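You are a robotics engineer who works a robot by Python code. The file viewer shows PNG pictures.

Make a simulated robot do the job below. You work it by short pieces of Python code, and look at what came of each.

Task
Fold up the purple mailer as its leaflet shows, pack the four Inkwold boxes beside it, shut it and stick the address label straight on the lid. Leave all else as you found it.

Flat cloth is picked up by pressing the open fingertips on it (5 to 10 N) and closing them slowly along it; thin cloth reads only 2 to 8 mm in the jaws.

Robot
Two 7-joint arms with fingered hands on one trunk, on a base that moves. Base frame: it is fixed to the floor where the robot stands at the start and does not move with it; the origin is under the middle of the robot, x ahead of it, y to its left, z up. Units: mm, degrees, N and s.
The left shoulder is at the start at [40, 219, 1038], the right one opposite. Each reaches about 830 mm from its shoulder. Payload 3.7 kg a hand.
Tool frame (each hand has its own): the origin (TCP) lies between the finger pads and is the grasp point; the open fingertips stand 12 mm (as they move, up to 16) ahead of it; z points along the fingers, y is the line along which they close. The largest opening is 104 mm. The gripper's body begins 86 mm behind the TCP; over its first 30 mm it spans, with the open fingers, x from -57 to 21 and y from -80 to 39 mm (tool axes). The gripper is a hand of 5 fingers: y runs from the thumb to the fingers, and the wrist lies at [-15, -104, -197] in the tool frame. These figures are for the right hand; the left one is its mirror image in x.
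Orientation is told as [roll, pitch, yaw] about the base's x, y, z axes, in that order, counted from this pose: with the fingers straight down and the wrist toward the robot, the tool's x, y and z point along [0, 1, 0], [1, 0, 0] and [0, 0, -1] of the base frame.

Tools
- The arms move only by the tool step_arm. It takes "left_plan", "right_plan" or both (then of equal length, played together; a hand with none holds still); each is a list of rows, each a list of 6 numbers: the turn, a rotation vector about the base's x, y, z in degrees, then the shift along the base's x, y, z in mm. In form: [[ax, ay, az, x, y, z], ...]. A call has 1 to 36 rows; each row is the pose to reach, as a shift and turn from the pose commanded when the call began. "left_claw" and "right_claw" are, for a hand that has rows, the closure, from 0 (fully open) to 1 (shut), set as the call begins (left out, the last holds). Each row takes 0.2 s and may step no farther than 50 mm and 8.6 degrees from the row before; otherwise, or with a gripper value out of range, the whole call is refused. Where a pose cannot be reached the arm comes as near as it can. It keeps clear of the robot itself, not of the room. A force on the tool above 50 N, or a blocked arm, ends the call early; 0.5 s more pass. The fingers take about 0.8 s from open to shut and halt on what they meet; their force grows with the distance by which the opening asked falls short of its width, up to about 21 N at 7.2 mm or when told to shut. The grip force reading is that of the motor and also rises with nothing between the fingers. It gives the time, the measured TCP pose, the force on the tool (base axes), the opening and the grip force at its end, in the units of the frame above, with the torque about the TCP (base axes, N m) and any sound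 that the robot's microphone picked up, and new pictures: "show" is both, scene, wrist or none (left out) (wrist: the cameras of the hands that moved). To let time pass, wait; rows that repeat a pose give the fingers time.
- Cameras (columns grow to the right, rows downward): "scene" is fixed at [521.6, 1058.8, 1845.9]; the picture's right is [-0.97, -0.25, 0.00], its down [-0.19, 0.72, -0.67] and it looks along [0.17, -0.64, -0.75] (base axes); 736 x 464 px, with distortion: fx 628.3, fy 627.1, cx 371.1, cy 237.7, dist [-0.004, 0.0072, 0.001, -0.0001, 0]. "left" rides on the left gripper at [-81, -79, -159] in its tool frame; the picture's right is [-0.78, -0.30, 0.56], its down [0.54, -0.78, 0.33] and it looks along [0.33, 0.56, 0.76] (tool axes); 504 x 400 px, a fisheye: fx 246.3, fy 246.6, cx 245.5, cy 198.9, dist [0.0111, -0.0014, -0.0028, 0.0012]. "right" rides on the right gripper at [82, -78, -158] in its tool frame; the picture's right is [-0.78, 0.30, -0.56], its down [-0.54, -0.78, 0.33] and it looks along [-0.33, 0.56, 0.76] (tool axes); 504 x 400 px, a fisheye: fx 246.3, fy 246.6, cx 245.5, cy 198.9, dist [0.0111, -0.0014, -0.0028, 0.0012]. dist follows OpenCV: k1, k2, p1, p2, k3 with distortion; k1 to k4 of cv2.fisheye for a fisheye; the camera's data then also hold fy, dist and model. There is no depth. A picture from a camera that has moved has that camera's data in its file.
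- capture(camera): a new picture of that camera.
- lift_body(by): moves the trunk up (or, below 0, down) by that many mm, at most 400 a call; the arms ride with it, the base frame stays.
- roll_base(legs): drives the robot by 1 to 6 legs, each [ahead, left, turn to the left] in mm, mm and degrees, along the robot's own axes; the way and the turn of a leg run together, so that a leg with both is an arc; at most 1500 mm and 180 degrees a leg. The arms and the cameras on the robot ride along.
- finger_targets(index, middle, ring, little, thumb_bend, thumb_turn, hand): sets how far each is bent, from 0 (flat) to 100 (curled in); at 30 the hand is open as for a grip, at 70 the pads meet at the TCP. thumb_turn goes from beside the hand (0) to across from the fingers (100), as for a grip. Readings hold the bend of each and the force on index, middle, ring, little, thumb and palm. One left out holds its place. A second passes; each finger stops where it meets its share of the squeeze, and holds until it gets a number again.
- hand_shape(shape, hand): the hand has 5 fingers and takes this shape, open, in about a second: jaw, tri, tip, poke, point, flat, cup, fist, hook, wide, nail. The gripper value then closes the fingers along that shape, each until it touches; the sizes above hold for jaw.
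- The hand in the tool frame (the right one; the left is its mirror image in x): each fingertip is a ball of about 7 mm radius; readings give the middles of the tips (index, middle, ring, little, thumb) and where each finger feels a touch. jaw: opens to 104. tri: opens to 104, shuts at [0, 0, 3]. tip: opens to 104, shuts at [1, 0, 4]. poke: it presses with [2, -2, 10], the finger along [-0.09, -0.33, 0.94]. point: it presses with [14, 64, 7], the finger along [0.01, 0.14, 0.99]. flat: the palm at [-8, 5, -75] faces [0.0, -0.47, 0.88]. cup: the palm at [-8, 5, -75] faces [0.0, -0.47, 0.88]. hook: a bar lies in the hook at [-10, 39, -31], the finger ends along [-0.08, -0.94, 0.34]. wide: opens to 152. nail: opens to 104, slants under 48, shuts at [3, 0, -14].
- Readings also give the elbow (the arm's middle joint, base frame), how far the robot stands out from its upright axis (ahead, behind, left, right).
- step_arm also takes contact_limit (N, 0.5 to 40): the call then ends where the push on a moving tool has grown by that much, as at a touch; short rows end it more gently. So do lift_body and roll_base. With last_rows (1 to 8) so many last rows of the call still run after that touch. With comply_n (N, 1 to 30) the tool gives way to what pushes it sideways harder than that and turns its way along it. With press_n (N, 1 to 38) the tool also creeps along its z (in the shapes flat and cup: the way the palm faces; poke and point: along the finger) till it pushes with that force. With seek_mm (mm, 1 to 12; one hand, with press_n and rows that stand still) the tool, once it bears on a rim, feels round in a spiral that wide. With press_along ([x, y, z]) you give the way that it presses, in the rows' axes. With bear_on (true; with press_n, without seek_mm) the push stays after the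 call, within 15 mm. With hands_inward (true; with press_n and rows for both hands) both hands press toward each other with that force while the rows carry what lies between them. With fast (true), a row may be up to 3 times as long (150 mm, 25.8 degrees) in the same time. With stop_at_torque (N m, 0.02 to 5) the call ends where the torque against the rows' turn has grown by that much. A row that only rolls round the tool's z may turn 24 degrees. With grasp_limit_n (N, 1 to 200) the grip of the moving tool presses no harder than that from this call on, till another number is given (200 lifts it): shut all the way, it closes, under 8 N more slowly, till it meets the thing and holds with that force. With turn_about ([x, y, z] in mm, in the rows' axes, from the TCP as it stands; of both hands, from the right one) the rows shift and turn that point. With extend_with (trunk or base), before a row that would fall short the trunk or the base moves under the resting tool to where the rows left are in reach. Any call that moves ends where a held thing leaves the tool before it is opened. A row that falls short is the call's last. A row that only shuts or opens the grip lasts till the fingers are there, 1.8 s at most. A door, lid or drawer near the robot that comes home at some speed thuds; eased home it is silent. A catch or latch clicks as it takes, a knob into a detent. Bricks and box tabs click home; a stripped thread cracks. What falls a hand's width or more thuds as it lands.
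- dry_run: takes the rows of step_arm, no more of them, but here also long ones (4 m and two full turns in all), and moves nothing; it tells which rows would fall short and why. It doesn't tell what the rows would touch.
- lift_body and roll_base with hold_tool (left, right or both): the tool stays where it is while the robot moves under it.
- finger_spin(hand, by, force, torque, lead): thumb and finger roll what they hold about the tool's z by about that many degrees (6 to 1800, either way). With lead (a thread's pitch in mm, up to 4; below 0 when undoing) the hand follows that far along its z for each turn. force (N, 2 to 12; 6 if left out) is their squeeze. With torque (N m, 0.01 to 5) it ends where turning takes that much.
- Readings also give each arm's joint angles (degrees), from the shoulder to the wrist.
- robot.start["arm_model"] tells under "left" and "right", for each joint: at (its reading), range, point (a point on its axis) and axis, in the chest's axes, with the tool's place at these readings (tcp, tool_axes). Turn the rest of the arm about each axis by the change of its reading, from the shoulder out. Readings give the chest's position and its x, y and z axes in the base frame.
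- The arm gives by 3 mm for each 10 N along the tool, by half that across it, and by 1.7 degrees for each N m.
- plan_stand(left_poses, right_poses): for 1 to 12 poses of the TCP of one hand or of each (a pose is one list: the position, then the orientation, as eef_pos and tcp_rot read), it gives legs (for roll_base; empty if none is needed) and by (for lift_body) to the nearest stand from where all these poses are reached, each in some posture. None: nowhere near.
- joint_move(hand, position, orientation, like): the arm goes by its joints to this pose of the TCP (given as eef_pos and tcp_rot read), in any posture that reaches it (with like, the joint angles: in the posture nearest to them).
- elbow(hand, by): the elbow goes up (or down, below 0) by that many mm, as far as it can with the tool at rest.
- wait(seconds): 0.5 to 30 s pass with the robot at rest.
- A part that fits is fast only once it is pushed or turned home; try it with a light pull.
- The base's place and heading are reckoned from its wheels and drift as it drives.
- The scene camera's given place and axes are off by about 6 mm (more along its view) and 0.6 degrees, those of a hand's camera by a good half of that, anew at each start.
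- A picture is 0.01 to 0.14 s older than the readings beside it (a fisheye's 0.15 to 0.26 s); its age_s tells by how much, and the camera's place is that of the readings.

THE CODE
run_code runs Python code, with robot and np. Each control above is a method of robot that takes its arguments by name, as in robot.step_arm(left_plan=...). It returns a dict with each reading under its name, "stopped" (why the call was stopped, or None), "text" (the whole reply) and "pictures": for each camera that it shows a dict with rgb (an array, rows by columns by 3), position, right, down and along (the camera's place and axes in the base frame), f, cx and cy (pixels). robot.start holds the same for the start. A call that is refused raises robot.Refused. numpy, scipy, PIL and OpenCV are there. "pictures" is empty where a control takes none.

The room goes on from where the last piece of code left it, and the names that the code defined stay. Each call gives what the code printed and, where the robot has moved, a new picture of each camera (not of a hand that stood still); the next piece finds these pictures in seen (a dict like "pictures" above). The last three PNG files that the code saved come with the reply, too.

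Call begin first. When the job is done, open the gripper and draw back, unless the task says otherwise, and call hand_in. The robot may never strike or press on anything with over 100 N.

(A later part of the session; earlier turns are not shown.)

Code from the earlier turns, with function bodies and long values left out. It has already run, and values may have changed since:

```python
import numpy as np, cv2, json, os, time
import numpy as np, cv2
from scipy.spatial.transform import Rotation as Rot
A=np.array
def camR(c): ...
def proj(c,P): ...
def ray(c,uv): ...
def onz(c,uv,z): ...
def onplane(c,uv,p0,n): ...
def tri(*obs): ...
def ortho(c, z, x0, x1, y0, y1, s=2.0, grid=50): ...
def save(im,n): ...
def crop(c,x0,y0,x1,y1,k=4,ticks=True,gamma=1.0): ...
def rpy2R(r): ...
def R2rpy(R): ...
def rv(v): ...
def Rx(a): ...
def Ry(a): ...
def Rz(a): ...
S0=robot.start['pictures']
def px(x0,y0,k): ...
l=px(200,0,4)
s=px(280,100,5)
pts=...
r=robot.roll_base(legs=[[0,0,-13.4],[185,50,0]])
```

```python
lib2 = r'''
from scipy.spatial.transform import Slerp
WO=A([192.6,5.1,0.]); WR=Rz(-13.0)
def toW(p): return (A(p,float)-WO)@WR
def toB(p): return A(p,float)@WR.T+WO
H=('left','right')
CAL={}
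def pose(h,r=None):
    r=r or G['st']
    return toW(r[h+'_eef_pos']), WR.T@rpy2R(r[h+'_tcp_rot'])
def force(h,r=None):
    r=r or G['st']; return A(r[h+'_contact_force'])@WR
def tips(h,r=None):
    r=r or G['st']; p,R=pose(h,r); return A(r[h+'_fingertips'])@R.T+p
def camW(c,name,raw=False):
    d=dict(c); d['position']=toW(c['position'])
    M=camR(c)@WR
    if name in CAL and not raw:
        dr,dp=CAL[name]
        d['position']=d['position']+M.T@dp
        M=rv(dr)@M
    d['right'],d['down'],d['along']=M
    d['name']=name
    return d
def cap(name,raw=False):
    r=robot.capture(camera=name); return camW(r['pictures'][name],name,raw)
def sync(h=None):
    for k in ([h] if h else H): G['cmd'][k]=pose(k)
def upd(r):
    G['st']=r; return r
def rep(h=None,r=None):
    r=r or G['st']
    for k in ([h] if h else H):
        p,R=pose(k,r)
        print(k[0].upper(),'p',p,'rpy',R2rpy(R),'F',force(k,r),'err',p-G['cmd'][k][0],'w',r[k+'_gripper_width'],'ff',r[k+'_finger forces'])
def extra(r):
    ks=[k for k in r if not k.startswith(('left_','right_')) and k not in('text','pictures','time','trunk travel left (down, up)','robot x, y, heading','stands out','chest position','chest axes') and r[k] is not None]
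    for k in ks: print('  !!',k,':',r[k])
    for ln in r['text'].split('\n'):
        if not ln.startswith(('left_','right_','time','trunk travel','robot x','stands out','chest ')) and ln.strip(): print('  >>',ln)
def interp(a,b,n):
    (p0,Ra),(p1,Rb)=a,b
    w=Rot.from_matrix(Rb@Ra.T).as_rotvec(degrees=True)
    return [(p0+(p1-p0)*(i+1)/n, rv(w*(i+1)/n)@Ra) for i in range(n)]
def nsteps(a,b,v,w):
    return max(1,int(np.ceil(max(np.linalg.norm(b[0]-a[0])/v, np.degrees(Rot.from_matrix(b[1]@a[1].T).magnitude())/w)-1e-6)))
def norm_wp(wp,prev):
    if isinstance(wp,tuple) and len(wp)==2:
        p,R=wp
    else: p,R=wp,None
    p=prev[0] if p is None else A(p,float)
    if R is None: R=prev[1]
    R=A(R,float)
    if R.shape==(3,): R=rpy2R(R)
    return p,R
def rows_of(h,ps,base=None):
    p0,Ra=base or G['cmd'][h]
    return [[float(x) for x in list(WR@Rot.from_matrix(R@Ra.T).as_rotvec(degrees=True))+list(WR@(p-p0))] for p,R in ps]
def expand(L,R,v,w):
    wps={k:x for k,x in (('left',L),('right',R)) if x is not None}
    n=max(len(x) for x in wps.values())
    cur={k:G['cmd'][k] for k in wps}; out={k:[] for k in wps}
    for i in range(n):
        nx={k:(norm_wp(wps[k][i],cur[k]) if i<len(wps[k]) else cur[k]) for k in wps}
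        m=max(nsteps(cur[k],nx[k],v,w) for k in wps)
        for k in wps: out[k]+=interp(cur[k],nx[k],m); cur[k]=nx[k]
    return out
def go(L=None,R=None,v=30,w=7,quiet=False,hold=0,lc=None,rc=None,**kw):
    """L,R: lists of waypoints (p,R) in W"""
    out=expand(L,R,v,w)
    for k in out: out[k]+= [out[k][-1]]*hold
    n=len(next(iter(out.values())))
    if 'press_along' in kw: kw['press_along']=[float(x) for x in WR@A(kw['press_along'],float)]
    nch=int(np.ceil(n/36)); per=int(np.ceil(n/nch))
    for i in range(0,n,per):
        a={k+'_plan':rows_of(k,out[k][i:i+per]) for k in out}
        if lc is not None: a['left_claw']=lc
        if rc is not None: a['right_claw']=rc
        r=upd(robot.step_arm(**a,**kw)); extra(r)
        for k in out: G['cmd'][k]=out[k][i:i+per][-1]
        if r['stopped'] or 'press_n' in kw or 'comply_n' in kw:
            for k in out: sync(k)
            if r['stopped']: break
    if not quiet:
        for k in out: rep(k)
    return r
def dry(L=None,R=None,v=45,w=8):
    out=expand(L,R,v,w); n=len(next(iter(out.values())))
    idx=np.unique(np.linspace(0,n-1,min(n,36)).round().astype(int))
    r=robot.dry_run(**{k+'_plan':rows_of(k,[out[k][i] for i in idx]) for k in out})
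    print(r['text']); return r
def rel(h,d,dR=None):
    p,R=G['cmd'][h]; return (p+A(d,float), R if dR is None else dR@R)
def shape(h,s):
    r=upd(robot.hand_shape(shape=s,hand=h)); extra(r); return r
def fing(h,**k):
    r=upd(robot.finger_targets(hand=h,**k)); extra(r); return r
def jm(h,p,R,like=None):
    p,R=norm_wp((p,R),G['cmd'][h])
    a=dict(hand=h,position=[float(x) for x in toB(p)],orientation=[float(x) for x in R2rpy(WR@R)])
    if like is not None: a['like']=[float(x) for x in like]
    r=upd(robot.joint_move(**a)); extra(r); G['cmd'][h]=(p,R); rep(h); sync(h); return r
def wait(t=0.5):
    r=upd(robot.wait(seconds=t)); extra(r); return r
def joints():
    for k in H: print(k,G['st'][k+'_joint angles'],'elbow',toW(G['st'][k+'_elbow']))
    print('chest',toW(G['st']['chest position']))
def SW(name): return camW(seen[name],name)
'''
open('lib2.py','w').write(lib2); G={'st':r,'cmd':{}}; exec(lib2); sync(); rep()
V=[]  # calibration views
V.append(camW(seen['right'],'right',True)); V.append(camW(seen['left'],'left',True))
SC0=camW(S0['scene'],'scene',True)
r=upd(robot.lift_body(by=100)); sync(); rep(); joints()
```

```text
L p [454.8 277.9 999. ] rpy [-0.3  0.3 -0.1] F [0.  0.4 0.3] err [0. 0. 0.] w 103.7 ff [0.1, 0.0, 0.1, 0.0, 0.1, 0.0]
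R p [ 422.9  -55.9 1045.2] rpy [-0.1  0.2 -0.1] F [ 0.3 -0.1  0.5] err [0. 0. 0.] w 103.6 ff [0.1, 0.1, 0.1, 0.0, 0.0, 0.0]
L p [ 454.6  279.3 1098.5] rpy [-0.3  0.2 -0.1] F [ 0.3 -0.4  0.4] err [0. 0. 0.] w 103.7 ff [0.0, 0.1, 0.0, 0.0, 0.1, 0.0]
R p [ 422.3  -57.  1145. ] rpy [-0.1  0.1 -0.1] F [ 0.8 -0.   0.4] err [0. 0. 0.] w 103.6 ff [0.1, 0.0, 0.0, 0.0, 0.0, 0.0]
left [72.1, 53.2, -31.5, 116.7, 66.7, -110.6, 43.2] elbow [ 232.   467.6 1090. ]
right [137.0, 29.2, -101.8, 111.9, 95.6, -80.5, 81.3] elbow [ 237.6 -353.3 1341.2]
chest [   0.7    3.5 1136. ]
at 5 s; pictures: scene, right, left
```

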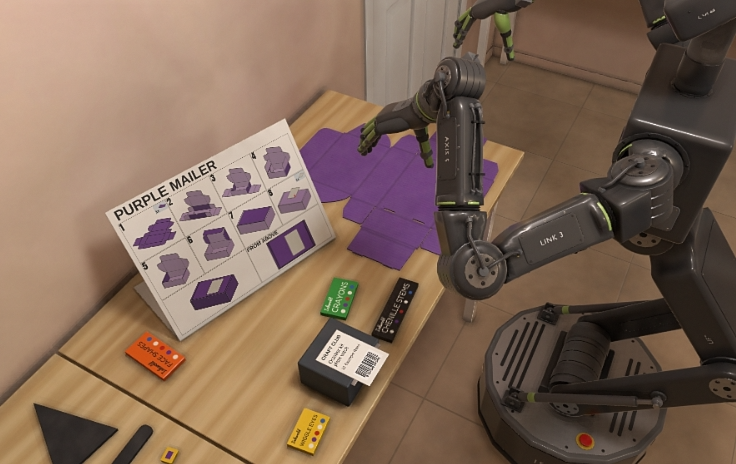

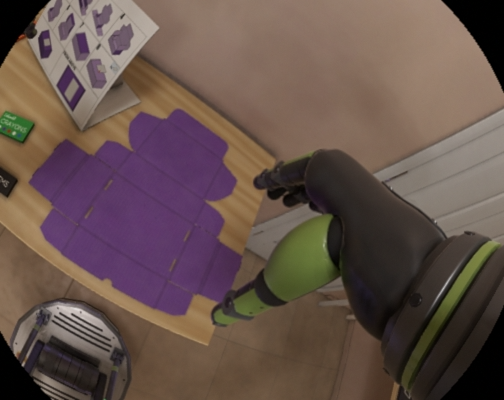

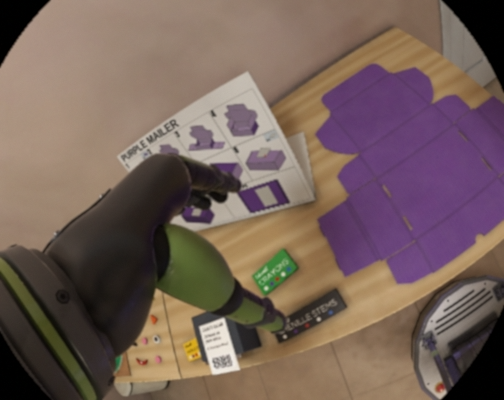

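```python
lib3 = r'''
from scipy.optimize import least_squares
AM=robot.start['arm_model']
def chest(r=None):
    r=r or G['st']; return toW(r['chest position']), WR.T@A(r['chest axes'])
def fk(h,q,pts=False):
    m=AM[h]; Rm=np.eye(3); t=np.zeros(3); P=[]
    for i in range(7):
        ax=A(m['axis'][i]); ax=ax/np.linalg.norm(ax); pt=A(m['point'][i])
        P.append(Rm@pt+t)
        a=np.radians(q[i]-m['at'][i]); K=A([[0,-ax[2],ax[1]],[ax[2],0,-ax[0]],[-ax[1],ax[0],0]])
        Ri=np.eye(3)+np.sin(a)*K+(1-np.cos(a))*K@K
        t=t+Rm@(pt-Ri@pt); Rm=Rm@Ri
    p=Rm@A(m['tcp'])+t; R=Rm@A(m['tool_axes'])
    c,C=chest()
    if pts: return C@p+c, C@R, A(P)@C.T+c
    return C@p+c, C@R
def ik(h,p,R,q0=None,dz=0):
    rg=A(AM[h]['range']); q0=A(G['st'][h+'_joint angles'] if q0 is None else q0,float)
    q0=np.clip(q0,rg[:,0]+3,rg[:,1]-3); p=A(p,float)-[0,0,dz]
    mid=rg.mean(1); half=(rg[:,1]-rg[:,0])/2
    def f(q):
        a,B=fk(h,q)
        return np.r_[a-p, 3*Rot.from_matrix(B@R.T).as_rotvec(degrees=True), 0.004*(q-q0), 1.0*((q-mid)/half)**5]
    s=least_squares(f,q0,bounds=(rg[:,0]+1,rg[:,1]-1),max_nfev=60)
    return s.x, np.linalg.norm(s.fun[:6])
def iks(h,p,R,n=10,dz=0,seed=0):
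    rg=A(AM[h]['range']); rs=np.random.RandomState(seed); out=[]
    for i in range(n):
        q,e=ik(h,p,R,None if i==0 else rs.uniform(rg[:,0],rg[:,1])*0.7+rg.mean(1)*0.3,dz)
        if e<2 and not any(np.abs(q-o).max()<15 for o in out): out.append(q)
    return out
def margin(h,q):
    rg=A(AM[h]['range']); return np.minimum(q-rg[:,0],rg[:,1]-q).min()
'''
open('lib3.py','w').write(lib3); exec(lib3)
for h in H:
    p,R,P=fk(h,G['st'][h+'_joint angles'],True); print(p,R2rpy(R),pose(h)[0]); print((P-p)@R)
for rpy in ([0,0,0],[0,0,45],[0,0,90],[0,0,-45],[0,30,0],[0,-30,0],[0,-60,0],[0,30,45],[0,-30,45],[0,-30,90],[0,30,90],[0,0,135]):
    t=time.time(); sol=iks('right',[480,-60,800],rpy2R(rpy),6)
    print(rpy,[(q.round(),round(margin('right',q)),fk('right',q,True)[2][3].round()) for q in sol][:3])
```

```text
[ 284.7  448.8 1102.1] [ 0.  -0.1 26.1] [ 454.6  279.3 1098.5]
[[-125.1 -412.3  -35.8]
 [ -56.6 -412.3  -35.8]
 [  19.6 -358.   -18.5]
 [ 191.1 -218.2    8.4]
 [ 142.6 -170.8  -59.3]
 [  15.1 -104.6 -197.2]
 [  15.1  -71.5 -153.3]]
[ 404.6  134.1 1147.9] [ 0.  -0.2 26.1] [ 422.3  -57.  1145. ]
[[ -91.4 -381.4   10.3]
 [-159.9 -381.4   10.4]
 [-206.4 -324.8  -50.3]
 [-297.7 -183.1 -196.3]
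 [-209.  -148.  -205.7]
 [ -14.9 -104.6 -197.2]
 [ -15.   -71.4 -153.3]]
[0, 0, 0] [(array([  72.,   63., -102.,  129.,   28.,  -82.,  105.]), 15, array([ 390., -355., 1083.])), (array([  1.,   5.,   1., 129., -11., -97.,  22.]), 15, array([ 170., -189.,  821.])), (array([   2.,   -6.,    7.,  129.,  163.,   94., -170.]), 1, array([ 147., -133.,  822.]))]
[0, 0, 45] [(array([ 71.,  76., -99., 125.,  40., -43.,  51.]), 19, array([ 346., -410., 1101.])), (array([ 14.,  67., -33., 125.,  44., -56.,  31.]), 19, array([ 303., -415., 1012.])), (array([  49.,   76.,  -74.,  125., -139.,   46., -135.]), 19, array([ 334., -415., 1076.]))]
[0, 0, 90] [(array([ 70.,  74., -94., 109., 102., -39., -42.]), 35, array([ 354., -401., 1099.])), (array([ 24.,  66., -37., 109., -91.,  57., 141.]), 31, array([ 323., -402., 1016.])), (array([ 67.,  74., -90., 109., -79.,  40., 139.]), 33, array([ 353., -402., 1094.]))]
[0, 0, -45] [(array([  87.,   45., -115.,  118.,   55., -100.,  150.]), 15, array([ 438., -262., 1115.])), (array([  10.,  -13.,   -1.,  118.,  -50., -106.,   48.]), 9, array([167., -83., 835.])), (array([  10.,  -12.,   -1.,  118.,  131.,  107., -131.]), 8, array([169., -86., 834.]))]
[0, 30, 0] [(array([  81.,   61., -100.,  109.,   72.,  -73.,   78.]), 35, array([ 402., -343., 1105.])), (array([ 36.,  52., -41., 109.,  55., -98.,  66.]), 17, array([ 359., -334.,  978.])), (array([114., -22., 146., 109.,  86.,  36., 130.]), 1, array([ 336.,   43., 1242.]))]
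[0, -30, 0] [(array([ 36.,  57., -85., 131., -24., -99., 105.]), 13, array([ 346., -356.,  984.])), (array([-19.,  10., -11., 131., -39., -59.,  46.]), 13, array([  79., -260.,  834.]))]
[0, -60, 0] [(array([  6.,  45., -66., 114., -73., -94., 105.]), 21, array([ 257., -353.,  903.])), (array([-26.,  11., -15., 114.,  79.,  46., -78.]), 30, array([  49., -278.,  847.]))]
[0, 30, 45] [(array([  81.,   59., -100.,  107.,   76.,  -69.,   32.]), 37, array([ 408., -333., 1104.])), (array([ 54.,  57., -66., 107.,  67., -83.,  27.]), 32, array([ 387., -337., 1033.])), (array([  72.,   59.,  -89.,  107., -107.,   73., -149.]), 23, array([ 402., -337., 1082.]))]
[0, -30, 45] [(array([ 50.,  82., -99., 126., -47., -35., 117.]), 18, array([ 311., -436., 1092.])), (array([-28.,  52.,  -2., 126.,  17., -21.,  29.]), 18, array([ 178., -434.,  955.])), (array([ 30.,  82., -79., 126., -45., -33., 113.]), 18, array([ 301., -441., 1083.]))]
[0, -30, 90] [(array([  65.,   78., -104.,   98.,   -1.,   36.,   59.]), 43, array([ 335., -419., 1096.])), (array([ 15.,  74., -43.,  98., -28.,  39.,  80.]), 46, array([ 301., -430., 1044.])), (array([ 43.,  78., -78.,  98., -12.,  36.,  67.]), 46, array([ 322., -425., 1077.]))]
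[0, 30, 90] [(array([ 81.,  57., -99., 106.,  82., -68., -13.]), 38, array([ 413., -322., 1102.])), (array([  43.,   50.,  -49.,  106., -114.,   92.,  159.]), 13, array([ 375., -318.,  987.]))]
[0, 0, 135] [(array([ 71.,  61., -90.,  91., 119., -70., -91.]), 45, array([ 395., -348., 1082.])), (array([ 71.,  61., -89.,  91., -61.,  70.,  90.]), 45, array([ 395., -348., 1081.])), (array([ 52.,  59., -62.,  91., 108., -80., -86.]), 35, array([ 379., -348., 1033.]))]
at 5 s; pictures: none, as the robot has not moved
```

```python
lib3=lib3.replace("WR.T@A(r['chest axes'])","WR.T@A(r['chest axes']).T").replace("Rm@A(m['tool_axes'])","Rm@A(m['tool_axes']).T")
open('lib3.py','w').write(lib3); exec(lib3)
for h in H:
    p,R,P=fk(h,G['st'][h+'_joint angles'],True); print(p,R2rpy(R),pose(h)[0])
for rpy in ([0,0,0],[0,0,45],[0,0,90],[0,0,-45],[0,30,0],[0,-30,0],[0,-60,0],[0,30,45],[0,-30,45],[0,-30,90],[0,30,90],[0,0,135]):
    sol=iks('right',[480,-60,800],rpy2R(rpy),5)
    print(rpy,[(q.round().astype(int).tolist(),round(margin('right',q)),fk('right',q,True)[2][3].round().astype(int).tolist()) for q in sol][:2])
save(ortho(camW(seen['right'],'right'),770,250,950,-400,600,1.3,50),'a.png')
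```

```text
[ 452.2  277.5 1099.9] [-0.1  0.1 -0.1] [ 454.6  279.3 1098.5]
[ 420.8  -57.7 1146.4] [-0.1  0.  -0.1] [ 422.3  -57.  1145. ]
[0, 0, 0] [([78, 29, -102, 108, 35, -75, 92], 36, [318, -353, 1071]), ([25, 9, -37, 108, 0, -94, 38], 21, [189, -254, 859])]
[0, 0, 45] [([76, 38, -99, 104, 55, -43, 33], 40, [291, -399, 1073]), ([23, 5, -18, 104, -153, 89, 162], 10, [180, -239, 852])]
[0, 0, 90] [([73, 34, -90, 84, 105, -52, -51], 57, [302, -377, 1057]), ([53, 29, -58, 84, -96, 71, 131], 41, [273, -355, 972])]
[0, 0, -45] [([88, 11, -113, 95, 58, -92, 135], 23, [353, -262, 1116]), ([23, -13, -29, 95, -37, -108, 61], 7, [175, -135, 861])]
[0, 30, 0] [([83, 22, -101, 83, 79, -73, 64], 42, [338, -316, 1096]), ([38, -4, -23, 83, 9, -113, 25], 2, [248, -190, 899])]
[0, -30, 0] [([60, 30, -103, 115, -13, -87, 102], 28, [284, -359, 992]), ([3, 7, -35, 115, -33, -59, 42], 29, [72, -245, 822])]
[0, -60, 0] [([36, 28, -93, 101, -63, -85, 106], 30, [209, -349, 903]), ([-11, 1, -28, 101, 74, 28, -80], 24, [-2, -213, 821])]
[0, 30, 45] [([82, 19, -99, 79, 83, -70, 17], 42, [341, -304, 1091]), ([43, 2, -33, 79, -153, 108, 171], 1, [269, -217, 917])]
[0, -30, 45] [([48, 49, -81, 109, 4, -19, 58], 35, [206, -445, 992]), ([33, 46, -61, 109, 26, -22, 26], 35, [175, -433, 947])]
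[0, -30, 90] [([76, 38, -109, 76, -8, 44, 70], 38, [290, -399, 1066]), ([90, 30, -137, 76, -154, -47, -131], 10, [319, -366, 1123])]
[0, 30, 90] [([82, 18, -99, 78, 88, -71, -29], 41, [343, -294, 1089]), ([66, 17, -74, 79, -111, 87, 148], 24, [324, -290, 1015])]
[0, 0, 135] [([74, 18, -87, 59, 115, -85, -99], 30, [334, -297, 1051]), ([79, 18, -98, 59, -56, 80, 78], 35, [341, -296, 1075])]
at 5 s; pictures: a.png
```

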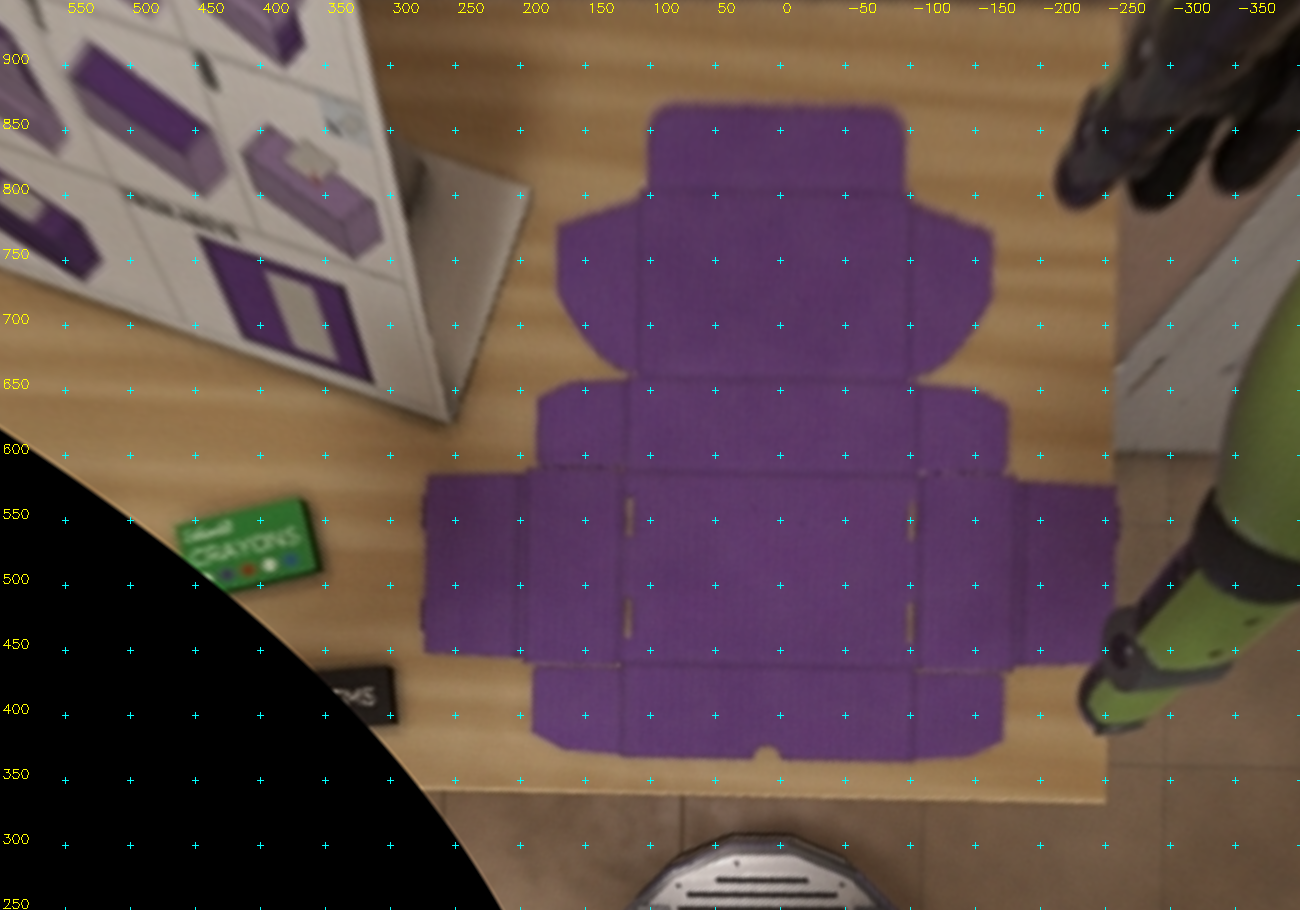

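```python
V.append(camW(seen['right'],'right',True)); V.append(camW(seen['left'],'left',True))
def both():
    V.append(cap('right',True)); V.append(cap('left',True))
go(L=[([470,170,930],[0,0,0])],R=[([470,-150,930],[0,0,0])],v=40); wait(.5); both(); joints()
go(L=[([520,110,900],[0,10,-40])],R=[([520,-100,900],[0,10,40])],v=40); wait(.5); both(); joints()
save(np.vstack([np.hstack([V[-3]['rgb'],V[-4]['rgb']]),np.hstack([V[-1]['rgb'],V[-2]['rgb']])]),'a.png')
```

```text
!! left joints allow a turn about the tool's z of : [220.0, -110.0]
  !! right joints allow a turn about the tool's z of : [110.0, -220.0]
  >> left joints allow a turn about the tool's z of: [220.0, -110.0]
  >> right joints allow a turn about the tool's z of: [110.0, -220.0]
L p [468.9 168.9 932.7] rpy [ 0.1 -0.2 -0.1] F [ 0.3 -1.2 -0.4] err [-1.1 -1.1  2.7] w 103.7 ff [0.1, 0.1, 0.1, 0.0, 0.1, 0.0]
R p [ 471.3 -147.8  931.3] rpy [-0.1  0.1 -0.1] F [-0.3 -0.1  0.1] err [1.3 2.2 1.3] w 103.6 ff [0.0, 0.1, 0.1, 0.1, 0.0, 0.0]
left [59.1, 44.7, -54.4, 123.4, 43.2, -95.9, 60.8] elbow [ 248.3  433.9 1027.1]
right [114.9, 42.8, -121.2, 122.2, 58.7, -63.3, 89.5] elbow [ 263.7 -419.7 1230.8]
chest [   0.6    2.1 1136.6]
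  !! left joints allow a turn about the tool's z of : [100.0, -160.0]
  !! right joints allow a turn about the tool's z of : [160.0, -100.0]
  >> left joints allow a turn about the tool's z of: [100.0, -160.0]
  >> right joints allow a turn about the tool's z of: [160.0, -100.0]
L p [517.4 108.  900.4] rpy [  0.4  10.  -40.1] F [-0.4 -0.5 -0.3] err [-2.6 -2.   0.4] w 103.7 ff [0.0, 0.0, 0.0, 0.1, 0.0, 0.1]
R p [519.3 -99.1 901.9] rpy [ 0.2 10.2 40. ] F [ 0.1 -0.7 -0.1] err [-0.7  0.9  1.9] w 103.6 ff [0.0, 0.0, 0.0, 0.0, 0.1, 0.0]
left [65.0, 33.4, -59.1, 96.7, 63.3, -81.6, 13.8] elbow [ 290.6  383.1 1032.3]
right [106.9, 33.4, -118.0, 95.7, 92.4, -45.2, 22.2] elbow [ 303.4 -376.9 1210.6]
chest [   1.9    3.1 1137. ]
at 10 s; pictures: scene, right, left, a.png
```

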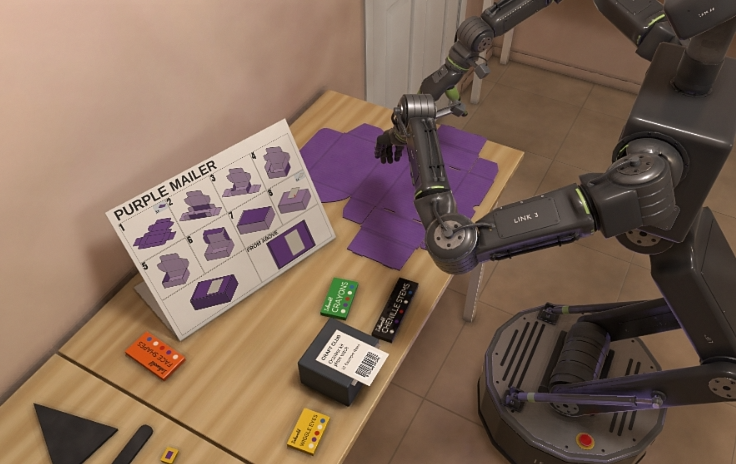

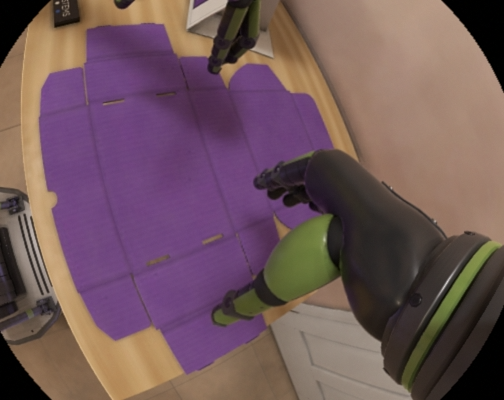

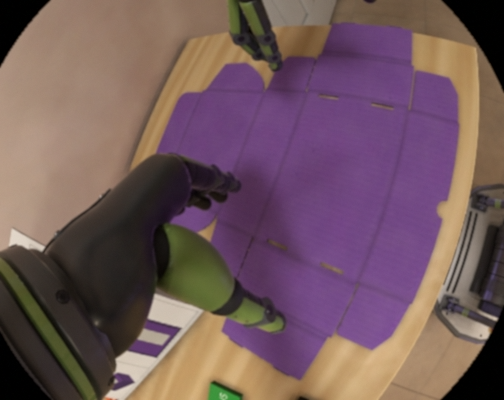

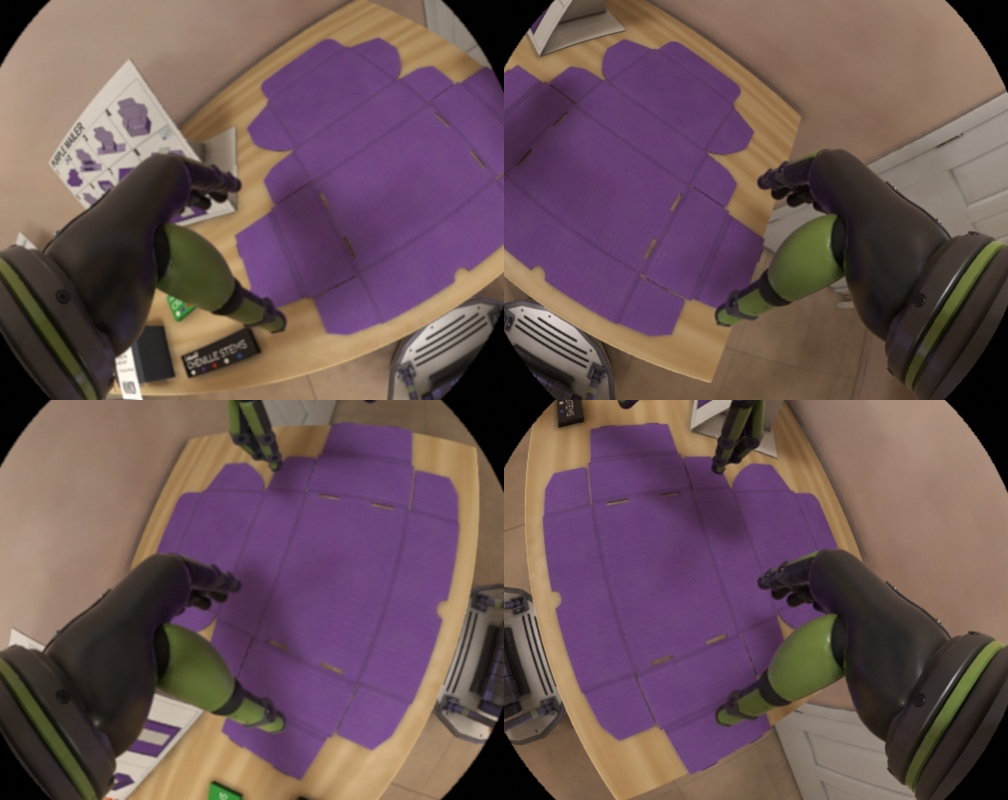

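```python
_extra_old=extra
def extra(r):
    for ln in r['text'].split('\n'):
        if not ln.startswith(('left_','right_','time','trunk travel','robot x','stands out','chest ','left joints allow','right joints allow')) and ln.strip(): print('  >>',ln)
go(L=[([510,150,830],[0,0,-20])],R=[([510,-120,830],[0,0,20])],v=30); wait(.5); both()
go(R=[([510,-120,800],None)],v=15)
go(R=[([510,-120,760],None)],v=2,contact_limit=2); print(tips('right'))
wait(.5); rep('right'); print(tips('right'))
print(G['st']['text'])
```

```text
L p [508.8 148.1 832.5] rpy [  0.3  -0.2 -20.2] F [-1.   0.3  0.2] err [-1.2 -1.9  2.5] w 103.7 ff [0.0, 0.0, 0.0, 0.0, 0.0, 0.0]
R p [ 508.4 -120.2  832.9] rpy [ 0.2 -0.2 19.9] F [ 0.8 -0.4  0.5] err [-1.6 -0.2  2.9] w 103.6 ff [0.0, 0.0, 0.1, 0.0, 0.1, 0.1]
R p [ 509.8 -120.4  802.7] rpy [ 0.2 -0.1 20. ] F [-0.3  0.   1. ] err [-0.2 -0.4  2.7] w 103.6 ff [0.1, 0.0, 0.0, 0.0, 0.0, 0.0]
  >> stopped in row 16 (right hand): the force on the tool changed by as much as was asked; the commanded pose now lies on the row's line, as far along as the tool got
R p [ 510.2 -120.   774.4] rpy [ 0.1 -0.2 20. ] F [-0.7  0.3  0.3] err [0. 0. 0.] w 103.5 ff [0.0, 0.7, 0.0, 0.0, 0.0, 0.0]
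[[ 561.5  -93.8  771.6]
 [ 569.5 -110.   770.6]
 [ 574.5 -125.8  774.7]
 [ 578.1 -141.   794.1]
 [ 454.9 -140.7  772.8]]
R p [ 508.1 -120.3  774.8] rpy [ 0.2 -0.2 20. ] F [ 0.7 -0.  -0.1] err [-2.1 -0.3  0.4] w 103.8 ff [0.0, 0.4, 0.1, 0.0, 0.1, 0.0]
[[ 559.4  -94.   772. ]
 [ 567.4 -110.3  771. ]
 [ 572.4 -126.   775. ]
 [ 576.  -141.3  794.4]
 [ 452.8 -140.9  773.2]]
time: 17.2
left_eef_pos: [723.0, 34.4, 832.4]
left_tcp_rot: [0.3, 0.1, -33.3]
left_contact_force: [0.2, 0.2, -0.1]
left_mean force: [0.15, 0.02, -0.21]
left_wrist_torque: [-0.03, -0.02, 0.02]
left_gripper_width: 103.7
left_grasp_force: 0.1
left_shape: jaw
left_bend: [30.0, 30.0, 30.0, 30.0, 30.0, 97.0]
left_finger forces: [0.0, 0.1, 0.0, 0.0, 0.0, 0.0]
left_fingertips: [[-5.6, 58.3, 2.7], [11.2, 59.0, 4.4], [28.3, 60.4, -0.2], [43.1, 57.3, -19.3], [-0.6, -58.6, 1.4]]
left_joint angles: [50.6, 43.2, -59.4, 108.6, 41.8, -69.4, 37.5]
left_elbow: [515.5, 367.0, 989.4]
right_eef_pos: [660.6, -226.4, 774.8]
right_tcp_rot: [0.2, -0.2, 7.0]
right_contact_force: [0.7, -0.2, -0.1]
right_mean force: [0.11, 0.05, 0.65]
right_wrist_torque: [-0.03, -0.02, -0.01]
right_gripper_width: 103.8
right_grasp_force: 0.0
right_shape: jaw
right_bend: [30.0, 30.0, 30.0, 30.0, 30.0, 97.0]
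right_finger forces: [0.0, 0.4, 0.1, 0.0, 0.1, 0.0]
right_fingertips: [[7.1, 57.2, 3.0], [-10.9, 59.2, 4.0], [-27.4, 58.5, -0.1], [-42.9, 56.7, -19.6], [-0.5, -59.0, 1.4]]
right_touch: [-, [-8.9, 61.8, 12.2], -, -, -]
right_joint angles: [89.6, 37.2, -121.6, 103.0, 38.3, -40.8, 77.2]
right_elbow: [398.0, -445.7, 1125.8]
trunk travel left (down, up): [-375.0, 97.0]
robot x, y, heading: [192.6, 5.1, -13.0]
stands out: [588.0, 359.0, 500.0, 474.0]
chest position: [196.0, 8.0, 1138.0]
chest axes: [[0.9739, -0.2268, -0.0023], [0.2268, 0.974, -0.0002], [0.0022, -0.0004, 1.0]]
at 17 s; pictures: scene, right, left
```

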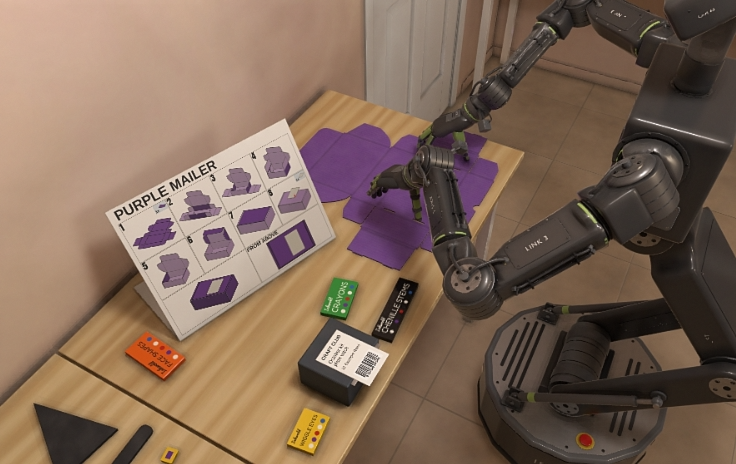

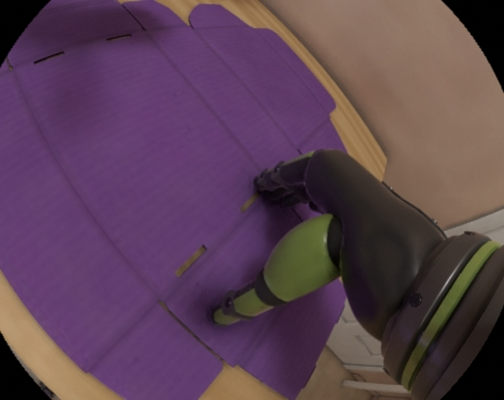

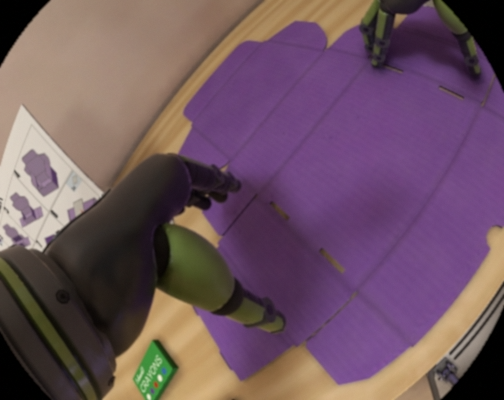

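```python
V.append(cap('right',True))
go(R=[([510,-120,830],None)],v=20)
go(L=[([510,130,795],None)],v=15)
go(L=[([510,130,765],None)],v=1.5,contact_limit=2); wait(.5); rep('left'); print(G['st'].get('left_touch'))
V.append(cap('left',True))
go(L=[([510,130,830],None)],v=20)
go(L=[([620,130,880],[0,0,-10])],R=[([620,-130,880],[0,0,10])],v=30); wait(.5); both()
go(L=[([450,100,900],[0,-25,-10])],R=[([450,-100,900],[0,-25,10])],v=30); wait(.5); both()
go(L=[([500,130,880],[0,0,-80])],R=[([500,-130,880],[0,0,80])],v=30); wait(.5); both(); joints()
print(len(V))
```

```text
R p [ 509.  -120.5  830.8] rpy [ 0.1 -0.2 20. ] F [ 0.2  0.1 -0.3] err [-1.  -0.5  0.8] w 103.8 ff [0.0, 0.1, 0.0, 0.0, 0.0, 0.0]
L p [508.4 128.8 795.9] rpy [  0.3   0.1 -20.3] F [-0.  -0.7  0.9] err [-1.6 -1.2  0.9] w 103.7 ff [0.0, 0.0, 0.0, 0.0, 0.1, 0.0]
  >> stopped in row 17 (left hand): the force on the tool changed by as much as was asked; the commanded pose now lies on the row's line, as far along as the tool got
L p [508.3 127.5 774.7] rpy [  0.3   0.  -20.3] F [ 0.1 -0.2  0.6] err [0. 0. 0.] w 103.7 ff [0.1, 0.8, 0.0, 0.0, 0.1, 0.0]
L p [508.3 127.6 774.8] rpy [  0.3   0.  -20.3] F [-0.1  0.2  1.4] err [-0.   0.1  0.1] w 103.7 ff [0.0, 0.7, 0.0, 0.1, 0.0, 0.0]
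[None, [8.2, 62.2, 11.4], None, None, None]
L p [510.2 128.3 829.5] rpy [  0.3   0.1 -20.3] F [ 0.3  0.2 -0.7] err [ 0.2 -1.7 -0.5] w 103.7 ff [0.0, 0.0, 0.0, 0.0, 0.0, 0.0]
L p [620.5 130.3 880.7] rpy [-0.1  0.2 -9.9] F [0.4 0.1 0.4] err [0.5 0.3 0.7] w 103.7 ff [0.0, 0.1, 0.0, 0.0, 0.0, 0.0]
R p [ 616.6 -131.3  878.4] rpy [ 0.3  0.2 10.1] F [ 0.7 -0.5  0.2] err [-3.4 -1.3 -1.6] w 103.9 ff [0.0, 0.0, 0.0, 0.0, 0.0, 0.1]
L p [452.8 100.5 900.5] rpy [ -0.1 -25.   -9.6] F [ 0.3 -0.3  0.5] err [2.8 0.5 0.5] w 103.7 ff [0.0, 0.0, 0.0, 0.0, 0.1, 0.1]
R p [ 446.8 -100.8  898.4] rpy [  0.2 -24.7   9.7] F [-0.6  0.5  0.1] err [-3.2 -0.8 -1.6] w 103.9 ff [0.1, 0.0, 0.0, 0.0, 0.0, 0.0]
L p [499.6 131.3 880.5] rpy [ -0.3  -0.3 -80.1] F [0.2 0.3 0.2] err [-0.4  1.3  0.5] w 103.7 ff [0.1, 0.0, 0.1, 0.0, 0.0, 0.0]
R p [ 498.6 -131.1  879.9] rpy [ 0.4  0.  80. ] F [-0.4  0.4  0.9] err [-1.4 -1.1 -0.1] w 103.9 ff [0.0, 0.0, 0.1, 0.1, 0.0, 0.0]
left [68.5, 43.1, -70.1, 90.0, 97.8, -65.2, -40.7] elbow [ 272.3  423.5 1060.3]
right [62.9, 41.9, -61.6, 90.1, 93.5, -70.1, -40.6] elbow [ 264.8 -415.5 1038. ]
chest [   2.3    2.8 1142.3]
18
at 34 s; pictures: scene, right, left
```

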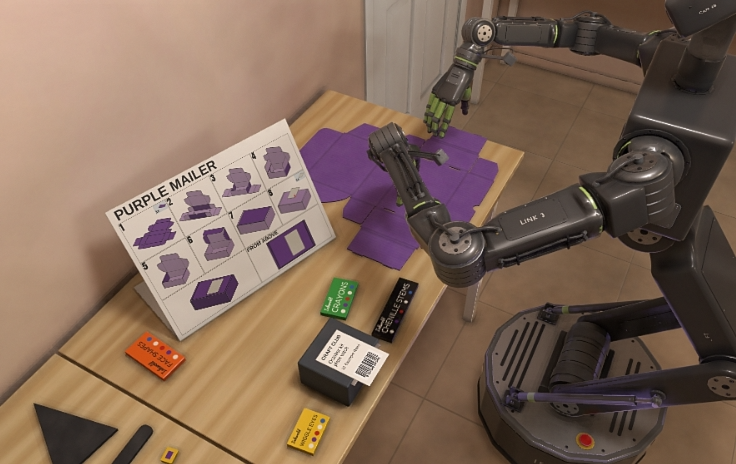

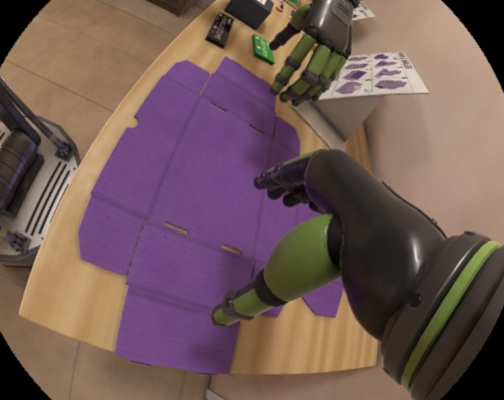

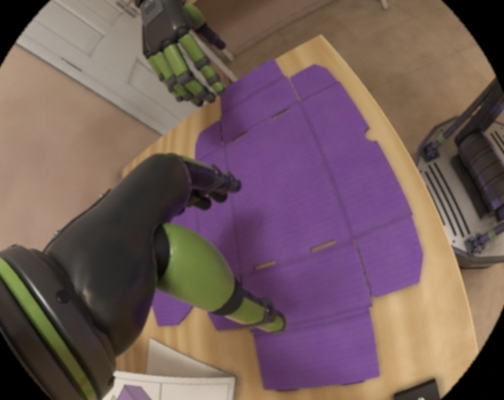

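```python
from scipy import ndimage as ndi
ZC=762.7
def pw(c):
    im=c['rgb'].astype(float)+1
    s=im.sum(2); 
    v=(im[...,2]-im[...,1])/s   # purple >0, wood <0
    return v,s
def handmask(name):
    m=np.zeros((400,504),np.uint8)
    poly=A([[248,180],[270,158],[320,143],[360,152],[450,230],[504,228],[504,400],[385,400],[375,345],[335,285],[290,308],[215,333],[205,310],[262,262],[280,225],[300,213],[265,205]])
    if name=='left': poly=A([[248,185],[215,160],[165,147],[130,162],[45,240],[0,235],[0,400],[120,400],[125,358],[160,295],[210,318],[285,340],[293,315],[240,272],[215,232],[195,216],[230,205]])
    if name!='scene': cv2.fillPoly(m,[poly],1); return m==0
    return np.ones((464,736),bool)
views=V+[SC0]
def prep(c,sig):
    v,s=pw(c); p=np.clip((v+0.10)/0.25,0,1)
    im=c['rgb'].astype(float)
    ok=handmask(c['name'])
    bad=(s<130)|((im[...,1]>im[...,0]))|((np.abs(v)<0.05)&(ndi.uniform_filter((np.abs(v)<0.05).astype(float),5)>0.8))
    ok=ok&~ndi.binary_dilation(bad,iterations=3)
    return ndi.gaussian_filter(p,sig), ndi.gaussian_filter(ok.astype(float),1)
xs=np.arange(340,900,2.); ys=np.arange(-290,300,2.); X,Y=np.meshgrid(xs,ys,indexing='ij'); PP=np.stack([X,Y,X*0+ZC-0.5],-1).reshape(-1,3)
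def applycal(c,dr,dp):
    d=dict(c); M=camR(c); d['position']=c['position']+M.T@dp; d['right'],d['down'],d['along']=rv(dr)@M; return d
def samp(c,im,P):
    uv=proj(c,P); return ndi.map_coordinates(im,[uv[:,1],uv[:,0]],order=1,cval=0)
par={k:np.zeros(6) for k in('left','right','scene')}; per=np.zeros((len(views),6))
def camv(i,par,per):
    c=views[i]; x=par[c['name']]+per[i]; return applycal(c,x[:3],x[3:])
par['scene'][:]=0
for it,sig in enumerate([5,4,3,2,1.5,1,1,1]):
    pr=[prep(c,sig) for c in views]
    Sv=A([samp(camv(i,par,per),pr[i][0],PP) for i in range(len(views))]); Wv=A([samp(camv(i,par,per),pr[i][1],PP) for i in range(len(views))])>0.95
    Wm=Wv.copy(); Wm[-1]=False
    mean=(Sv*Wm).sum(0)/np.maximum(Wm.sum(0),1)
    edge=ndi.binary_dilation(((mean>0.25)&(mean<0.75)).reshape(X.shape),iterations=2).ravel()&(Wm.sum(0)>=3)
    Pe=PP[edge]; We=Wv[:,edge]; Wme=Wm[:,edge]
    def f(x):
        p={'left':x[:6],'right':x[6:12],'scene':x[12:18]}
        Sx=A([samp(camv(i,p,per),pr[i][0],Pe) for i in range(len(views))])
        m=(Sx*Wme).sum(0)/Wme.sum(0)
        return np.r_[((Sx-m)*We).ravel(), x*np.tile([1,1,1,.1,.1,.1],3)*0.3]
    x0=np.r_[par['left'],par['right'],par['scene']]
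    s=least_squares(f,x0,loss='soft_l1',f_scale=0.2,diff_step=None,max_nfev=8,x_scale=np.tile([.1,.1,.1,1,1,1],3))
    par={'left':s.x[:6],'right':s.x[6:12],'scene':s.x[12:]}
    print(sig,len(Pe),round(s.cost,1),{k:np.round(v,2).tolist() for k,v in par.items()})
for k in par: CAL[k]=(par[k][:3].copy(),par[k][3:].copy())
```

```text
5 12518 337.2 {'left': [0.54, -0.27, -0.16, 1.07, -2.31, 9.3], 'right': [0.34, 0.25, 0.31, -4.11, 0.3, 2.59], 'scene': [-0.57, 0.05, 0.02, 3.44, -7.04, 3.37]}
4 10262 263.9 {'left': [0.15, -0.17, -0.06, 0.16, -0.43, 8.58], 'right': [0.13, 0.07, 0.13, -3.76, 1.26, 1.26], 'scene': [-0.71, 0.14, -0.18, 3.46, -4.05, -8.01]}
3 9220 294.5 {'left': [0.3, -0.23, -0.09, 0.43, -0.95, 8.86], 'right': [0.22, 0.15, 0.21, -4.03, 0.88, 1.69], 'scene': [-0.59, 0.25, -0.13, 7.7, -7.08, -4.78]}
2 8104 329.4 {'left': [0.24, -0.2, -0.07, 0.28, -0.67, 8.67], 'right': [0.17, 0.11, 0.17, -3.92, 1.16, 1.47], 'scene': [-0.66, 0.23, -0.13, 6.63, -5.44, -5.72]}
1.5 7611 363.0 {'left': [0.27, -0.22, -0.08, 0.45, -0.77, 8.73], 'right': [0.19, 0.11, 0.2, -4.13, 1.05, 1.55], 'scene': [-0.65, 0.23, -0.11, 7.02, -5.74, -4.49]}
1 7135 398.8 {'left': [0.26, -0.21, -0.07, 0.37, -0.72, 8.63], 'right': [0.17, 0.1, 0.19, -4.06, 1.16, 1.46], 'scene': [-0.66, 0.23, -0.11, 6.77, -5.31, -5.16]}
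1 7142 400.1 {'left': [0.26, -0.21, -0.07, 0.39, -0.74, 8.66], 'right': [0.18, 0.11, 0.19, -4.08, 1.14, 1.49], 'scene': [-0.66, 0.23, -0.11, 6.97, -5.39, -4.95]}
1 7134 399.6 {'left': [0.26, -0.21, -0.07, 0.41, -0.73, 8.65], 'right': [0.18, 0.1, 0.19, -4.08, 1.14, 1.48], 'scene': [-0.66, 0.23, -0.11, 6.95, -5.36, -4.92]}
at 34 s; pictures: none, as the robot has not moved
```

```python
def mosaic(cs,z,x0,x1,y0,y1,s,grid=50,mask=True,pw_=6):
    xs=x1-(np.arange(int((x1-x0)*s)))/s; ys=y1-(np.arange(int((y1-y0)*s)))/s
    X,Y=np.meshgrid(xs,ys,indexing='ij'); P=np.stack([X,Y,X*0+z],-1)
    acc=np.zeros(X.shape+(3,)); ws=np.zeros(X.shape)
    for c in cs:
        uv=proj(c,P).astype(np.float32)
        im=cv2.remap(np.ascontiguousarray(c['rgb']),uv[...,0],uv[...,1],cv2.INTER_CUBIC).astype(float)
        ok=prep(c,1)[1] if mask else handmask(c['name']).astype(float)
        ok=ndi.gaussian_filter(ndi.minimum_filter(ok,5),2)
        w=cv2.remap(ok,uv[...,0],uv[...,1],cv2.INTER_LINEAR)
        d=np.linalg.norm(P-c['position'],axis=-1); w=(w**3+1e-9)*((c['position'][2]-z)/d*(200/d)**2)**(pw_/2)
        acc+=im*w[...,None]; ws+=w
    im=(acc/ws[...,None]).clip(0,255).astype(np.uint8)
    if grid:
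        for x in range(int(np.ceil(x0/grid))*grid,int(x1),grid):
            r=int(round((x1-x)*s)); cv2.putText(im,str(x),(2,r-2),0,0.45,(255,255,0),1)
            for y in range(int(np.ceil(y0/grid))*grid,int(y1),grid):
                cv2.drawMarker(im,(int(round((y1-y)*s)),r),(0,255,255),cv2.MARKER_CROSS,7,1)
        for y in range(int(np.ceil(y0/grid))*grid,int(y1),grid):
            cv2.putText(im,str(y),(int((y1-y)*s)+2,12),0,0.45,(255,255,0),1)
    return im
VC=[applycal(c,*CAL[c['name']]) for c in V]
save(mosaic(VC,ZC,320,920,-300,320,2.0),'a.png')
save(mosaic(VC,ZC,350,680,-280,-50,4.0,grid=20),'b.png')
save(mosaic(VC,ZC,350,680,60,290,4.0,grid=20),'c.png')
```

```text
at 34 s; pictures: a.png, b.png, c.png
```

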